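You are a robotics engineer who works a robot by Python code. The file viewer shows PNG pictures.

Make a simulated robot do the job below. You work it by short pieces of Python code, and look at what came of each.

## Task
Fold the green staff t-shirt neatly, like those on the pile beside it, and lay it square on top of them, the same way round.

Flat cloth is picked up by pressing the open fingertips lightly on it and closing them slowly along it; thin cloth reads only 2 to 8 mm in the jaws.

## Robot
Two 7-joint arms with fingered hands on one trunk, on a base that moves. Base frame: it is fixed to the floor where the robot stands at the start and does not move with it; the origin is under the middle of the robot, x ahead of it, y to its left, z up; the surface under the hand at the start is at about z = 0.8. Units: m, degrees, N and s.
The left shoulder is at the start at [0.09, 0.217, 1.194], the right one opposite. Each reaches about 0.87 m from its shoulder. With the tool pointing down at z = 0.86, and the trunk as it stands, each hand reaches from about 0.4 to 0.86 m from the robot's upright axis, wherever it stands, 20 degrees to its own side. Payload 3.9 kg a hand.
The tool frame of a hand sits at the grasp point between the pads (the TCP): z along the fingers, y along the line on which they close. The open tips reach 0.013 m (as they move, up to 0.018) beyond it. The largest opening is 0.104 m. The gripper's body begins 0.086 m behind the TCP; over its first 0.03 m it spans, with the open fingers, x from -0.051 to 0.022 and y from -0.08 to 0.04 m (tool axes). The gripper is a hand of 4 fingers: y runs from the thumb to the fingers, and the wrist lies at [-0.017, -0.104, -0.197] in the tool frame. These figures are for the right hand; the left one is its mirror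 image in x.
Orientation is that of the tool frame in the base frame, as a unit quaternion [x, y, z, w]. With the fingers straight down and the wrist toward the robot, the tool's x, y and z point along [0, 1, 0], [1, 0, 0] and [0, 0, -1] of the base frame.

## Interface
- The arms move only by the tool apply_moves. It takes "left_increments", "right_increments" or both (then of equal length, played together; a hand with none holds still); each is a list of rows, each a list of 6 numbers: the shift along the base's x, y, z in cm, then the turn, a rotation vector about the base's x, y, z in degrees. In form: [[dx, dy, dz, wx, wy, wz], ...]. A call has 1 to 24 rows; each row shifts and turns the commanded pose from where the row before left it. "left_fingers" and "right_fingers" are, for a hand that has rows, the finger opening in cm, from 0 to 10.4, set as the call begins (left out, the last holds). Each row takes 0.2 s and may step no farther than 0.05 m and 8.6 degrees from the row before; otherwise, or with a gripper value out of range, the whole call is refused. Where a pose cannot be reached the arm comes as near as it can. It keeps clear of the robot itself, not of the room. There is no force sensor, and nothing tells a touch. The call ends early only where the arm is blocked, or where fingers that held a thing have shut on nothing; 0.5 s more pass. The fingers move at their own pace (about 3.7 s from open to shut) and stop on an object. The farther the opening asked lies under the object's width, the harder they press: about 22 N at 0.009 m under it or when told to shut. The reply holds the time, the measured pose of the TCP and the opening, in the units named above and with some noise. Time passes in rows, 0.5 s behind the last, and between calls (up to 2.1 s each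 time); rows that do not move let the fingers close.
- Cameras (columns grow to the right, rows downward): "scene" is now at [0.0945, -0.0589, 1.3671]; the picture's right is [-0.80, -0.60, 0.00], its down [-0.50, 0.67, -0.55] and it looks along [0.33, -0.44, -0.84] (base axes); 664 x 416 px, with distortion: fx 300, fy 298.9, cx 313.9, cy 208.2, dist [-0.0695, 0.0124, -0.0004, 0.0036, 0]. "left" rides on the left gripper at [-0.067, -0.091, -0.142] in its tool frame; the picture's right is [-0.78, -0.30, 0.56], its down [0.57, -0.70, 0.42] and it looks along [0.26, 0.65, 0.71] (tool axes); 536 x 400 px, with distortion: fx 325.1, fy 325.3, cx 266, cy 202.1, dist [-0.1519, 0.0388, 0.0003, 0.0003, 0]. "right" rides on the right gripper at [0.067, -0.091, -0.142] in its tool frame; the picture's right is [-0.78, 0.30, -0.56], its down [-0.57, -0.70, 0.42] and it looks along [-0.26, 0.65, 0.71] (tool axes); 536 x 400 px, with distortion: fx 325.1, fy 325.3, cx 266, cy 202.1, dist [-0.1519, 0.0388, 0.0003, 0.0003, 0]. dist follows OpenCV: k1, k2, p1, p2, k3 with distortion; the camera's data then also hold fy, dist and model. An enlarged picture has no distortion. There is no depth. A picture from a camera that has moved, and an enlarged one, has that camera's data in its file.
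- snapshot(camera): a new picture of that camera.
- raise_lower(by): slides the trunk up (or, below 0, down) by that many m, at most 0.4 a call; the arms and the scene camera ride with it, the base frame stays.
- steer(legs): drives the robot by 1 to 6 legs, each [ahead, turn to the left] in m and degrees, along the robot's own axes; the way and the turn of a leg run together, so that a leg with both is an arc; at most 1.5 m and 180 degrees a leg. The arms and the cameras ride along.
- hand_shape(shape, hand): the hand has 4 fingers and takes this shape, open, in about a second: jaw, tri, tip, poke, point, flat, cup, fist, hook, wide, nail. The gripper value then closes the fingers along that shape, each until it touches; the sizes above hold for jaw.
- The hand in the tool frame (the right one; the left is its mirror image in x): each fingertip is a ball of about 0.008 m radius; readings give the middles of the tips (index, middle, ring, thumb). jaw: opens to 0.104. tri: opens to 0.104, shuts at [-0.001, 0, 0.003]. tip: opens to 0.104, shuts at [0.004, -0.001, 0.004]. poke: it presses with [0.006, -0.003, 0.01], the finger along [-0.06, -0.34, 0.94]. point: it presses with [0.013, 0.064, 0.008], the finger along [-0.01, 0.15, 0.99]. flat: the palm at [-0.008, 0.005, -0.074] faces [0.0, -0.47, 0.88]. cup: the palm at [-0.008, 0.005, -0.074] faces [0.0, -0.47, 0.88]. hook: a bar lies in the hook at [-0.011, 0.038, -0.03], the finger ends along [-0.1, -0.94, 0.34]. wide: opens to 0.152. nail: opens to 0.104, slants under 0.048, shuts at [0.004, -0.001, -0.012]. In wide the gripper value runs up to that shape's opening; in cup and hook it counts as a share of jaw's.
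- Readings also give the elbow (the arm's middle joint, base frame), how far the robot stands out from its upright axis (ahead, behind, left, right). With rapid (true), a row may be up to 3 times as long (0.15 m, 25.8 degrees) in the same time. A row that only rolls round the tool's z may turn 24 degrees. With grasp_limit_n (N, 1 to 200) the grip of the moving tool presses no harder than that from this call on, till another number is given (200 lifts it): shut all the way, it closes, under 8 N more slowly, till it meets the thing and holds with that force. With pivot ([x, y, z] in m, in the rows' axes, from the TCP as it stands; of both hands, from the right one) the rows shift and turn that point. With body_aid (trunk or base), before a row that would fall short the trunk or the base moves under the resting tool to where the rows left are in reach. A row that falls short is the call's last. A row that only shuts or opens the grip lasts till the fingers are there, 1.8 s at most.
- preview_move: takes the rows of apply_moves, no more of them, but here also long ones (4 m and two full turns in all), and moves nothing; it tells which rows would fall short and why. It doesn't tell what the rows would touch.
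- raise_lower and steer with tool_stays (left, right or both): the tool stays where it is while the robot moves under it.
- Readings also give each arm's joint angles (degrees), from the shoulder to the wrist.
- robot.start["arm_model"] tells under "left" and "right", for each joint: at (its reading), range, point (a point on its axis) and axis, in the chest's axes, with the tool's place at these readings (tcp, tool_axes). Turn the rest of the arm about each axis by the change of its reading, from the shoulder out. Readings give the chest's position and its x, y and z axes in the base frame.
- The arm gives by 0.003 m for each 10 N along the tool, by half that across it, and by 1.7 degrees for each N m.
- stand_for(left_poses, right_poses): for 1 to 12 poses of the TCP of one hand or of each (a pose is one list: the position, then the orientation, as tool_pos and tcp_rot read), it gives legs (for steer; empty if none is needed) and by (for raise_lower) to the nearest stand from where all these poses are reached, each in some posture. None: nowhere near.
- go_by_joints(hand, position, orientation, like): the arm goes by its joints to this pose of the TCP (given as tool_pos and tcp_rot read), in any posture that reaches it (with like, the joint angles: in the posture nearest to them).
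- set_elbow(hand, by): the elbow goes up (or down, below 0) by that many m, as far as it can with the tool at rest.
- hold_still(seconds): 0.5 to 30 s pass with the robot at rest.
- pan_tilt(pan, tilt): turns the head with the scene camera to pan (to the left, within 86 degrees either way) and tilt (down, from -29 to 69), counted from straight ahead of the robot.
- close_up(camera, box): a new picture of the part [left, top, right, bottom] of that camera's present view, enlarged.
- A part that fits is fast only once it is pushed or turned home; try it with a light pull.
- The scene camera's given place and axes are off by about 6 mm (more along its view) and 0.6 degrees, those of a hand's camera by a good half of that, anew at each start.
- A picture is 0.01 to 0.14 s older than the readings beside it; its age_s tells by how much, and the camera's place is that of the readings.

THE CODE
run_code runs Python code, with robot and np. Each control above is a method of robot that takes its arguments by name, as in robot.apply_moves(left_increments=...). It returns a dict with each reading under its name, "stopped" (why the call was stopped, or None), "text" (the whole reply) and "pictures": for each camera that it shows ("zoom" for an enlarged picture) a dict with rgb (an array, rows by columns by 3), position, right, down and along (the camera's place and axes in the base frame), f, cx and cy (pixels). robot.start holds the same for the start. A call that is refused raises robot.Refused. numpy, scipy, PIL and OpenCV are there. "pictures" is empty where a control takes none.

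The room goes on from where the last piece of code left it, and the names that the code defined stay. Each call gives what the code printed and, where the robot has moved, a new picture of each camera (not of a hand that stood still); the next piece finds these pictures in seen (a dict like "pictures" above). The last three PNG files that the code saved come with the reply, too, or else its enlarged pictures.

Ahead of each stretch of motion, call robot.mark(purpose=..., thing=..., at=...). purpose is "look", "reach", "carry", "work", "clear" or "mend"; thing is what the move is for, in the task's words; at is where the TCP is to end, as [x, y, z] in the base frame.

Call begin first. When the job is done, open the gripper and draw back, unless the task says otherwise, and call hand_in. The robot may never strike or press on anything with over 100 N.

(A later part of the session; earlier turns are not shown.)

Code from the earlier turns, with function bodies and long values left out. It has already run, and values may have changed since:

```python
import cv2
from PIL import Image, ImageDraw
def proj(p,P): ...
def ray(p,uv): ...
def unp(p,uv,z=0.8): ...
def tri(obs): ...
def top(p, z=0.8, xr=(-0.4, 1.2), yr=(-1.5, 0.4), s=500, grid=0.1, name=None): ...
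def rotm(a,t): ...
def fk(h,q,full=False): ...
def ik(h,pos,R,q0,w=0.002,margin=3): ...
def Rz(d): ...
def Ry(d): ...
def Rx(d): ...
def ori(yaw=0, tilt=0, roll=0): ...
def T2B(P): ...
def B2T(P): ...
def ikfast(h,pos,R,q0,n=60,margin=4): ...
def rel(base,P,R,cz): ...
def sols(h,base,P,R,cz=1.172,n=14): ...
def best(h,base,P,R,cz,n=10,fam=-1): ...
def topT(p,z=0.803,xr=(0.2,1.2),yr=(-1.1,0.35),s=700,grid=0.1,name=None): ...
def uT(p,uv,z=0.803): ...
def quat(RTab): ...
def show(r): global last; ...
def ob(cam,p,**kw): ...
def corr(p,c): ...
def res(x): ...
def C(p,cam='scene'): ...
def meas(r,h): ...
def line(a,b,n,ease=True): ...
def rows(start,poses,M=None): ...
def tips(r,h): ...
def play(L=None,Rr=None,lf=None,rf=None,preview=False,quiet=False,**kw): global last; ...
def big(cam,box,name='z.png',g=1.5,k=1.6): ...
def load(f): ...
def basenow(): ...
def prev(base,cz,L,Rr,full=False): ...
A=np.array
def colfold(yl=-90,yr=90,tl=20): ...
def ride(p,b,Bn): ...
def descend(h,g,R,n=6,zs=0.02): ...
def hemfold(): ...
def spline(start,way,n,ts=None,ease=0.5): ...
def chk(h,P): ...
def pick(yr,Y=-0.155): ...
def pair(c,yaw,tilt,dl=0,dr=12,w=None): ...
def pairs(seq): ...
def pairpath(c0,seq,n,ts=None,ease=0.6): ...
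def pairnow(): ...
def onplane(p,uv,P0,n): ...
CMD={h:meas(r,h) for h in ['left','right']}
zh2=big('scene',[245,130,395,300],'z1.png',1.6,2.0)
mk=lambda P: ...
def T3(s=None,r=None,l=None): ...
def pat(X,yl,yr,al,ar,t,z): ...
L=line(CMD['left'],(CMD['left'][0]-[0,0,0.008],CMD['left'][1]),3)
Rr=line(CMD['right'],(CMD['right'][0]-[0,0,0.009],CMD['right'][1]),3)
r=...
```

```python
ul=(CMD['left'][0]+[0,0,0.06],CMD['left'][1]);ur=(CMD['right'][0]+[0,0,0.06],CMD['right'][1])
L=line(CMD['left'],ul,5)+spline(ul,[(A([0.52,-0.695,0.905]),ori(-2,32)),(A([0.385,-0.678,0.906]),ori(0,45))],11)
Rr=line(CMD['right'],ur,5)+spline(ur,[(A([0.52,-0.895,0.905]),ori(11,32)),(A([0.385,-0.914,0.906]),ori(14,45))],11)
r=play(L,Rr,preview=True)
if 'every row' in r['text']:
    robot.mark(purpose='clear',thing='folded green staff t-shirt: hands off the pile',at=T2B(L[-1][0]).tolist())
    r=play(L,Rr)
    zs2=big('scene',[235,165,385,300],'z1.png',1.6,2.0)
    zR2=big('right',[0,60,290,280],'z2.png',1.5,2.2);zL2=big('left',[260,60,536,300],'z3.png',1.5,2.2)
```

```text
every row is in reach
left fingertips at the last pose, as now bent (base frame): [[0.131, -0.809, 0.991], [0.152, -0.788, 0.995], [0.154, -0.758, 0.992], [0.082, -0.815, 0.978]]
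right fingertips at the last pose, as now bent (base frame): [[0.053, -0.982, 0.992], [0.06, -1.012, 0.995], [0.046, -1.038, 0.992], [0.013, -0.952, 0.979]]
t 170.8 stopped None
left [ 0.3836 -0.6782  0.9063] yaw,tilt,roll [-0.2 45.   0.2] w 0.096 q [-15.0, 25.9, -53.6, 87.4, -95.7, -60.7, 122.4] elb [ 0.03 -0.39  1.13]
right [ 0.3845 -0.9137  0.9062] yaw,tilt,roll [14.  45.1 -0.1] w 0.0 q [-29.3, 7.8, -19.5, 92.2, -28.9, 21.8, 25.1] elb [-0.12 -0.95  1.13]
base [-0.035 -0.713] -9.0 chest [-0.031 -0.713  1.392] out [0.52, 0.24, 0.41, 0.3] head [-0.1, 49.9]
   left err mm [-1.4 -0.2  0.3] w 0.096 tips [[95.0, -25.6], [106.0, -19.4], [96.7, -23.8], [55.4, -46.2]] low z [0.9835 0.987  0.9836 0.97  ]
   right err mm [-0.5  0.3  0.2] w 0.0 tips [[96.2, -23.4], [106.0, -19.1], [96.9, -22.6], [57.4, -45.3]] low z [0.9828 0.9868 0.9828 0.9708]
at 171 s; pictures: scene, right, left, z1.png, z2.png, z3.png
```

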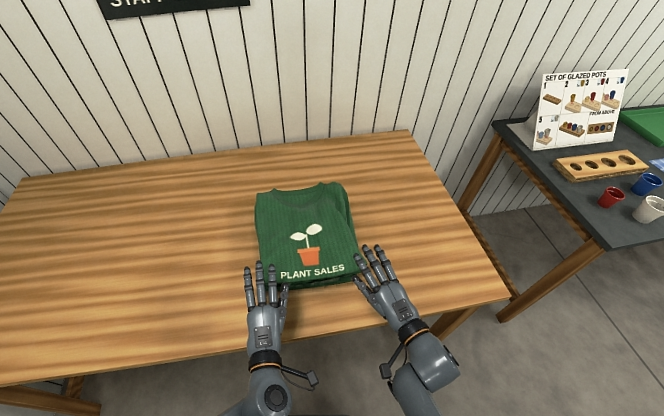

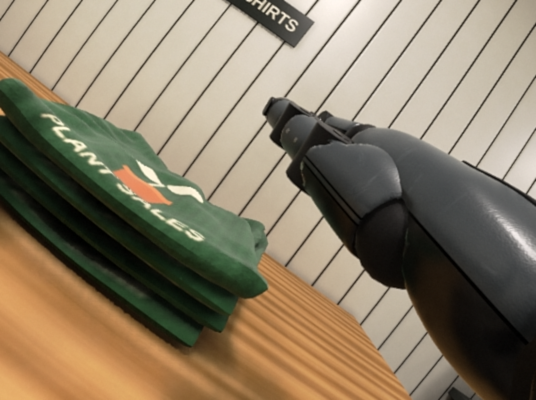

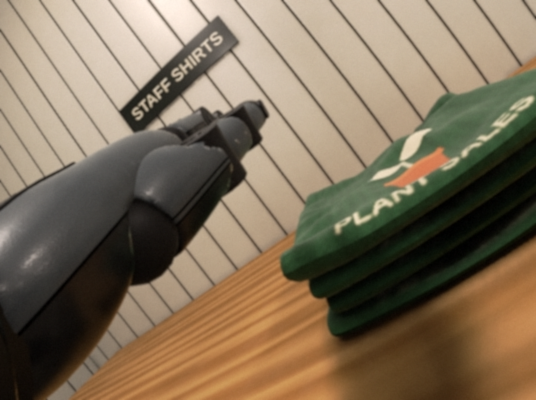

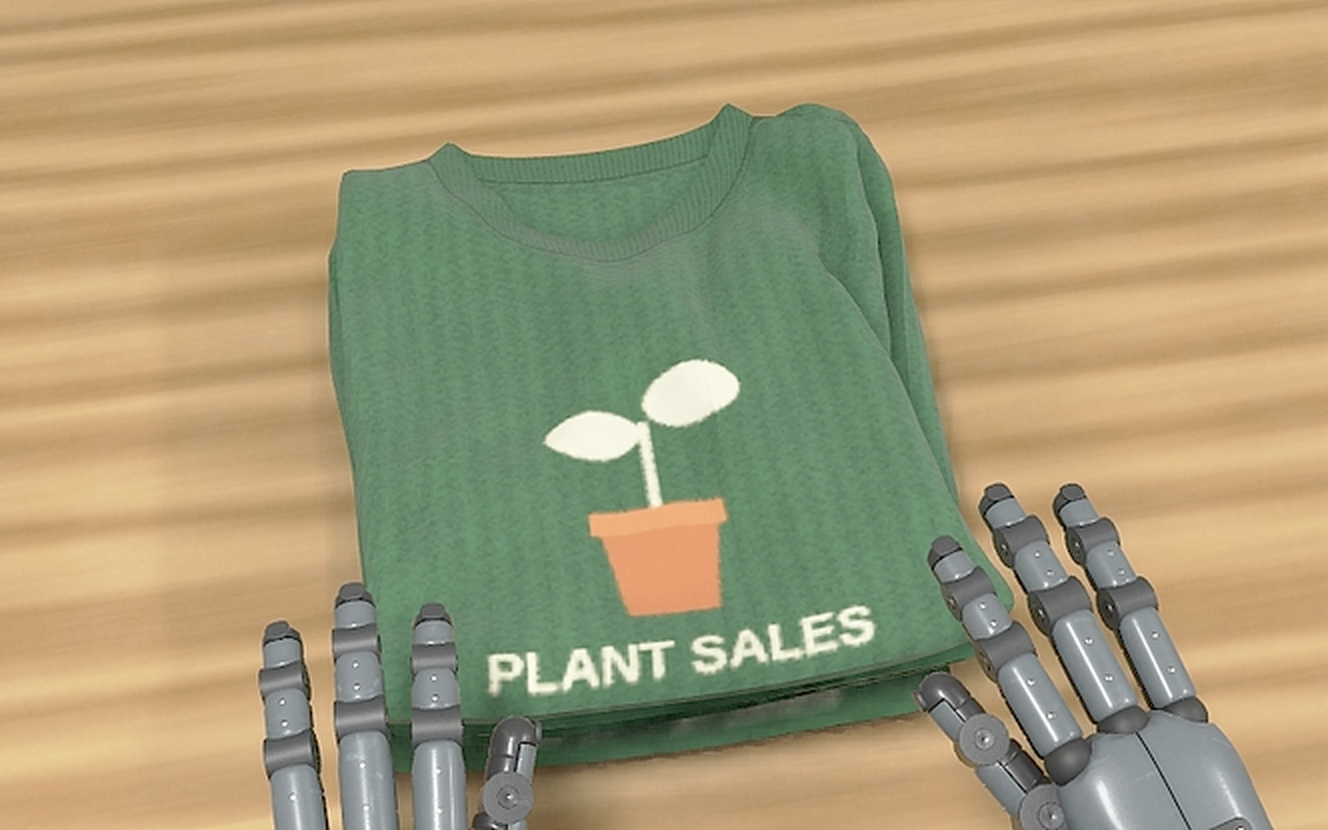

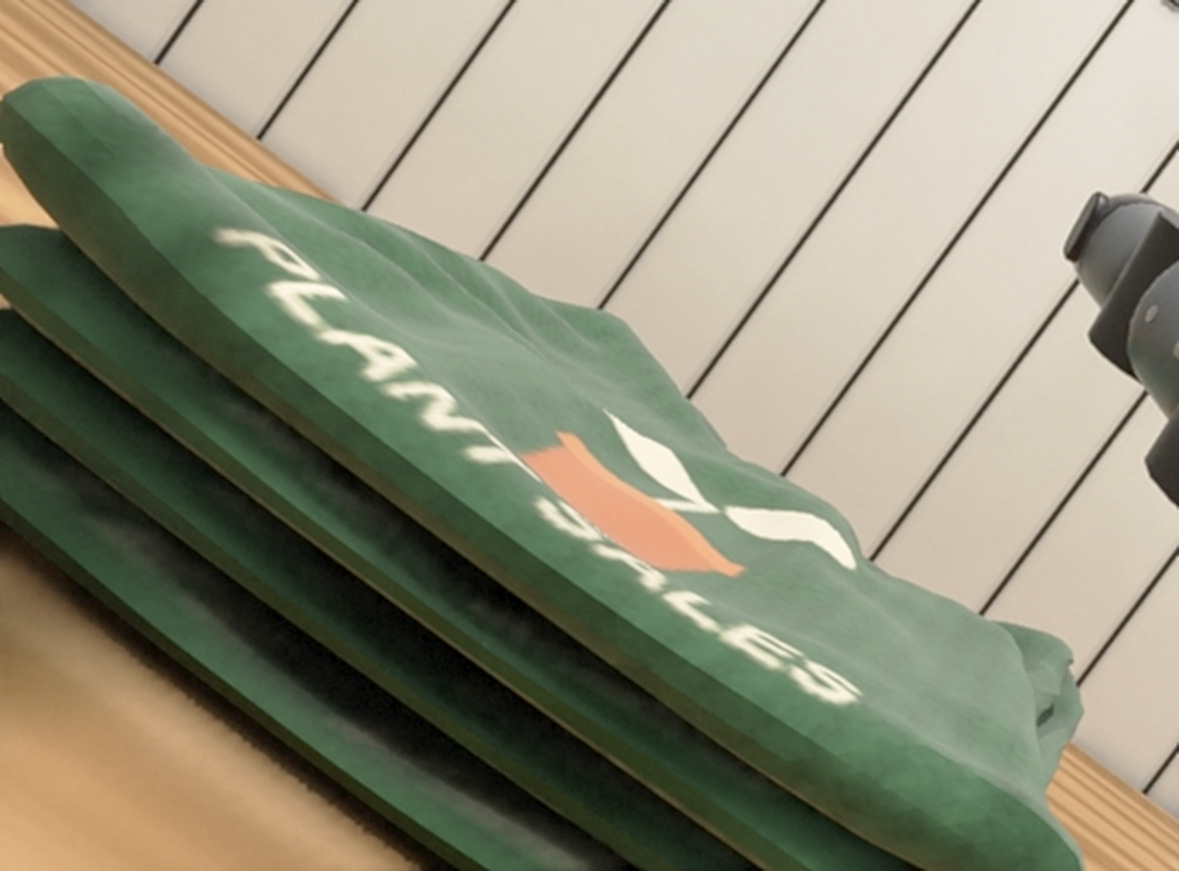

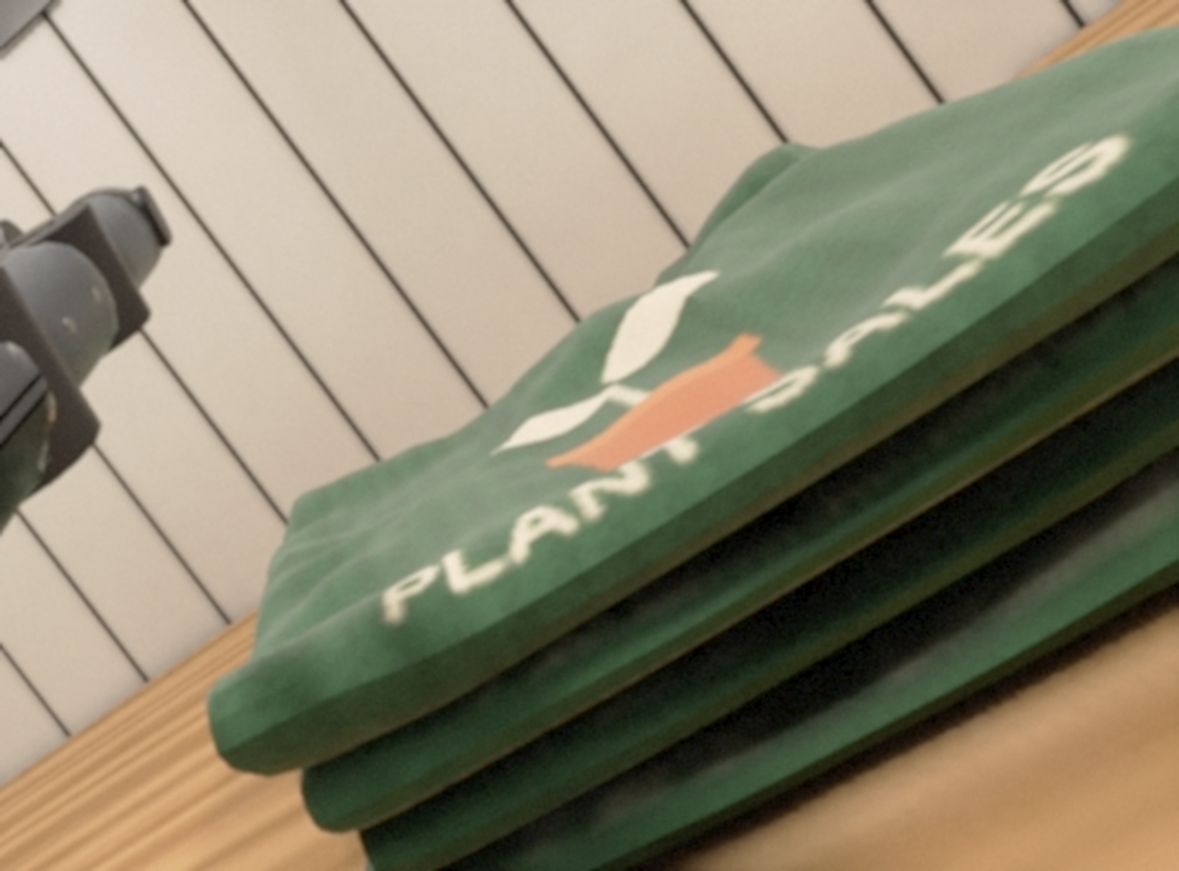

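```python
big('scene',[315,175,375,255],'z1.png',1.7,2.0);big('right',[195,185,285,300],'z2.png',1.8,1.8)
for p,c,uvs in [(zR2,'right',[(485,260),(615,315),(690,397),(830,505),(985,615),(1070,655)]),(zL2,'left',[(300,495),(380,458),(485,408),(600,312),(785,145)])]:
    print(c,onplane(C(p,c),A(uvs)/2.2,A([0.66,0,0]),A([1.,0,0]))[:,1:].round(3).tolist())
im=topT(C(zs2),z=0.872,xr=(0.40,0.86),yr=(-1.0,-0.6),s=1600,grid=0)
cv2.rectangle(im,(int(0.06*1600),int((0.86-0.78)*1600)),(int(0.333*1600),int((0.86-0.455)*1600)),(255,0,0),1)
Image.fromarray(np.clip(255*(im/255.)**0.7,0,255).astype(np.uint8)).save('top2.png')
print('collar tips',uT(C(zs2),A([(449,144),(728,104)])/2,0.872).tolist(),'text',uT(C(zs2),A([(496,696),(866,645)])/2,0.88).tolist())
print('pile bottom corner now/before',uT(C(zs2),A([(600,752),(900,718)])/2,0.805).tolist(),uT(C(zh2),A([(600,768),(800,740)])/2,0.805).tolist())
```

```text
right [[-0.644, 0.877], [-0.697, 0.89], [-0.739, 0.882], [-0.808, 0.881], [-0.882, 0.883], [-0.919, 0.891]]
left [[-0.681, 0.901], [-0.717, 0.894], [-0.763, 0.886], [-0.819, 0.891], [-0.904, 0.902]]
collar tips [[0.793, -0.72, 0.872], [0.795, -0.875, 0.872]] text [[0.459, -0.711, 0.88], [0.455, -0.872, 0.88]]
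pile bottom corner now/before [[0.46, -0.753, 0.805], [0.452, -0.893, 0.805]] [[0.457, -0.773, 0.805], [0.454, -0.892, 0.805]]
at 171 s; pictures: z1.png, z2.png, top2.png
```

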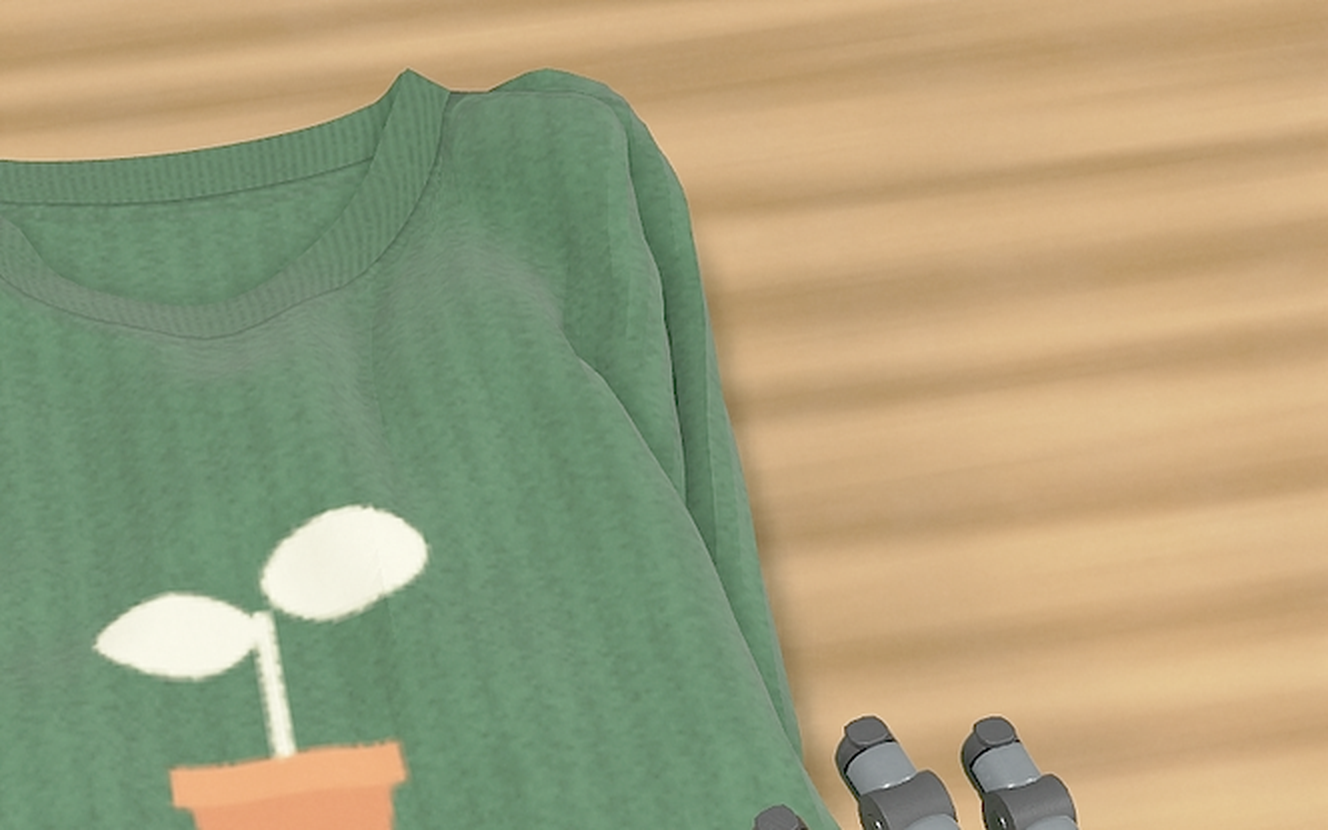

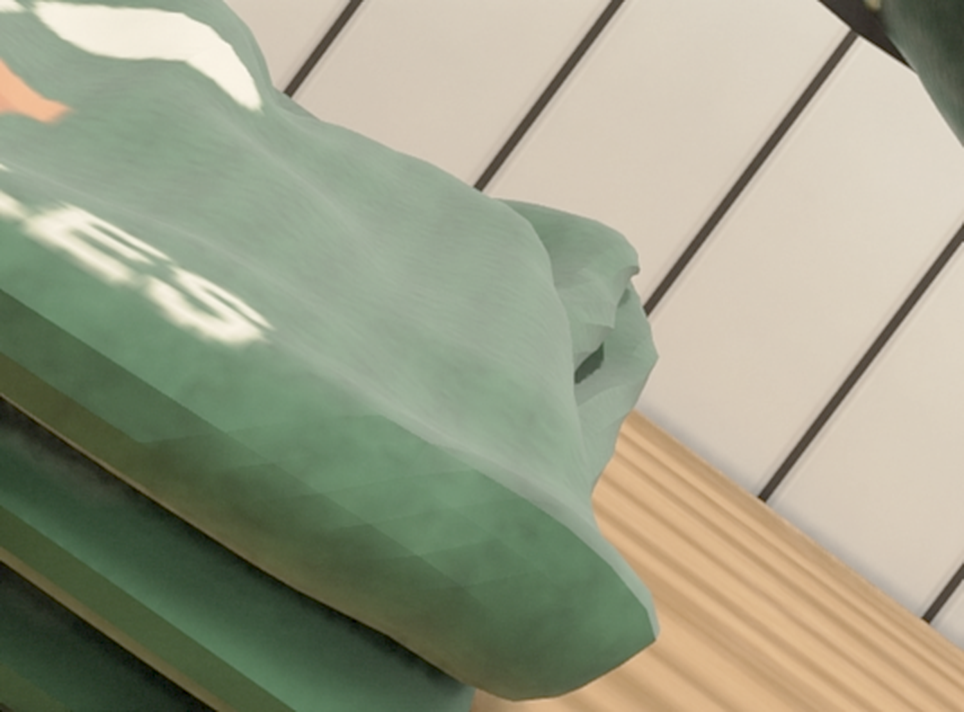

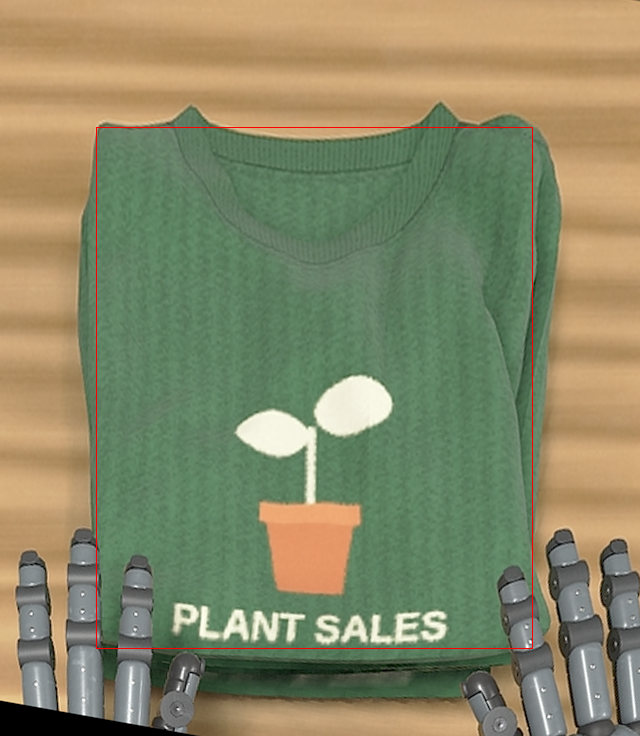

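```python
L=line(CMD['left'],(A([0.365,-0.62,0.99]),ori(0,35)),7);Rr=line(CMD['right'],(A([0.365,-0.98,0.99]),ori(8,35)),7)
r=play(L,Rr,preview=True)
if 'every row' in r['text']:
    robot.mark(purpose='clear',thing='hands clear of the pile',at=T2B(L[-1][0]).tolist())
    r=play(L,Rr,10.4,10.4)
    big('scene',[235,165,385,300],'z1.png',1.4,1.6)
```

```text
every row is in reach
left fingertips at the last pose, as now bent (base frame): [[0.148, -0.753, 1.065], [0.17, -0.732, 1.067], [0.171, -0.703, 1.065], [0.098, -0.759, 1.06]]
right fingertips at the last pose, as now bent (base frame): [[0.024, -1.045, 1.065], [0.027, -1.075, 1.067], [0.011, -1.099, 1.065], [-0.014, -1.01, 1.06]]
t 172.7 stopped None
left [ 0.3643 -0.6206  0.9907] yaw,tilt,roll [-0.1 35.2  0.2] w 0.096 q [-28.4, 38.1, -46.3, 117.4, -77.8, -53.5, 101.5] elb [-0.03 -0.33  1.18]
right [ 0.3643 -0.9798  0.9901] yaw,tilt,roll [ 8.  35.2  0.1] w 0.0 q [-34.9, 27.7, -20.3, 117.4, -27.5, -3.7, 41.2] elb [-0.17 -1.03  1.17]
base [-0.035 -0.713] -9.0 chest [-0.032 -0.713  1.392] out [0.52, 0.24, 0.46, 0.4] head [-0.1, 49.9]
   left err mm [-0.7 -0.6  0.7] w 0.096 tips [[95.0, -25.6], [106.0, -19.4], [96.7, -23.8], [55.4, -46.2]] low z [1.0583 1.0596 1.0579 1.0523]
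   right err mm [-0.7  0.2  0.1] w 0.0 tips [[96.2, -23.4], [106.0, -19.1], [96.9, -22.6], [57.4, -45.3]] low z [1.0567 1.0588 1.0564 1.0522]
at 173 s; pictures: scene, right, left, z1.png
```

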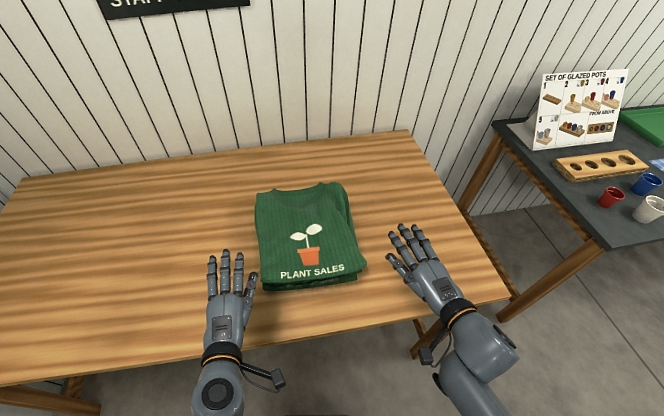

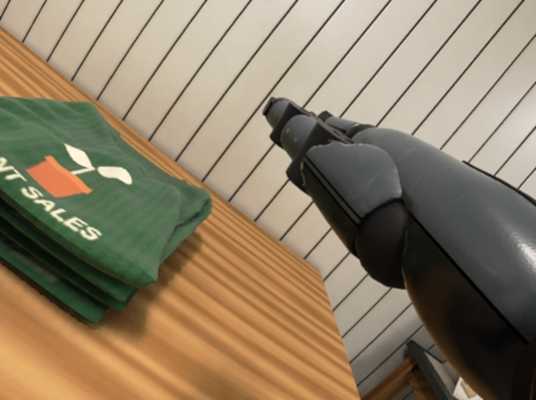

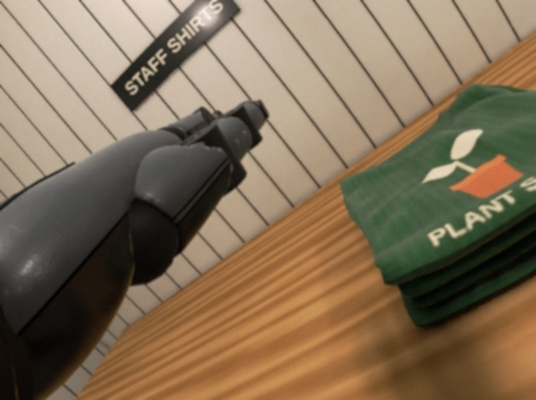

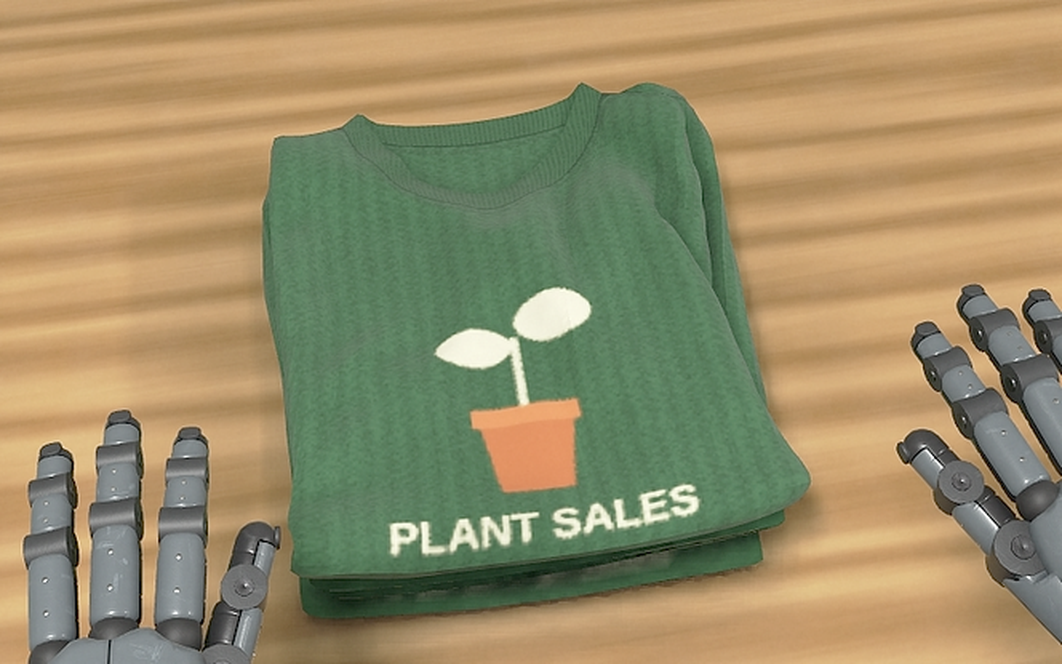

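```python
r=robot.hand_shape(shape='jaw',hand='right');show(r)
```

```text
t 173.6 stopped None
left [ 0.364  -0.6206  0.9902] yaw,tilt,roll [-0.1 35.3  0.2] w 0.096 q [-28.4, 38.0, -46.4, 117.3, -78.0, -53.5, 101.6] elb [-0.03 -0.33  1.18]
right [ 0.3644 -0.9796  0.9899] yaw,tilt,roll [ 8.  35.2  0.1] w 0.0997 q [-34.9, 27.6, -20.3, 117.3, -27.5, -3.6, 41.1] elb [-0.17 -1.03  1.17]
base [-0.035 -0.713] -9.0 chest [-0.032 -0.713  1.392] out [0.5, 0.24, 0.46, 0.4] head [-0.1, 49.9]
at 174 s; pictures: scene, right
```

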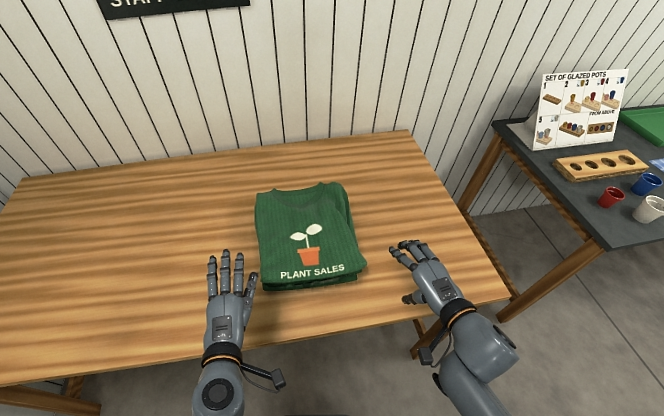

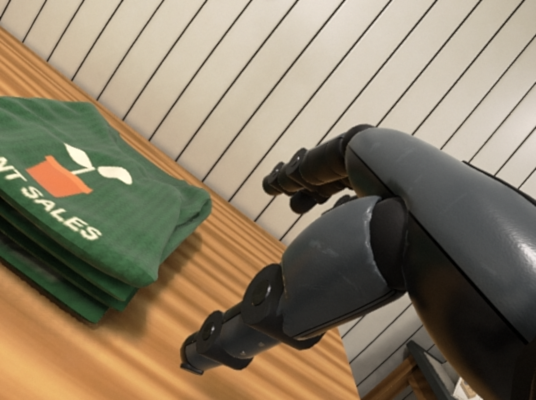

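Request:
hand_in()

```text
Handed in.
```

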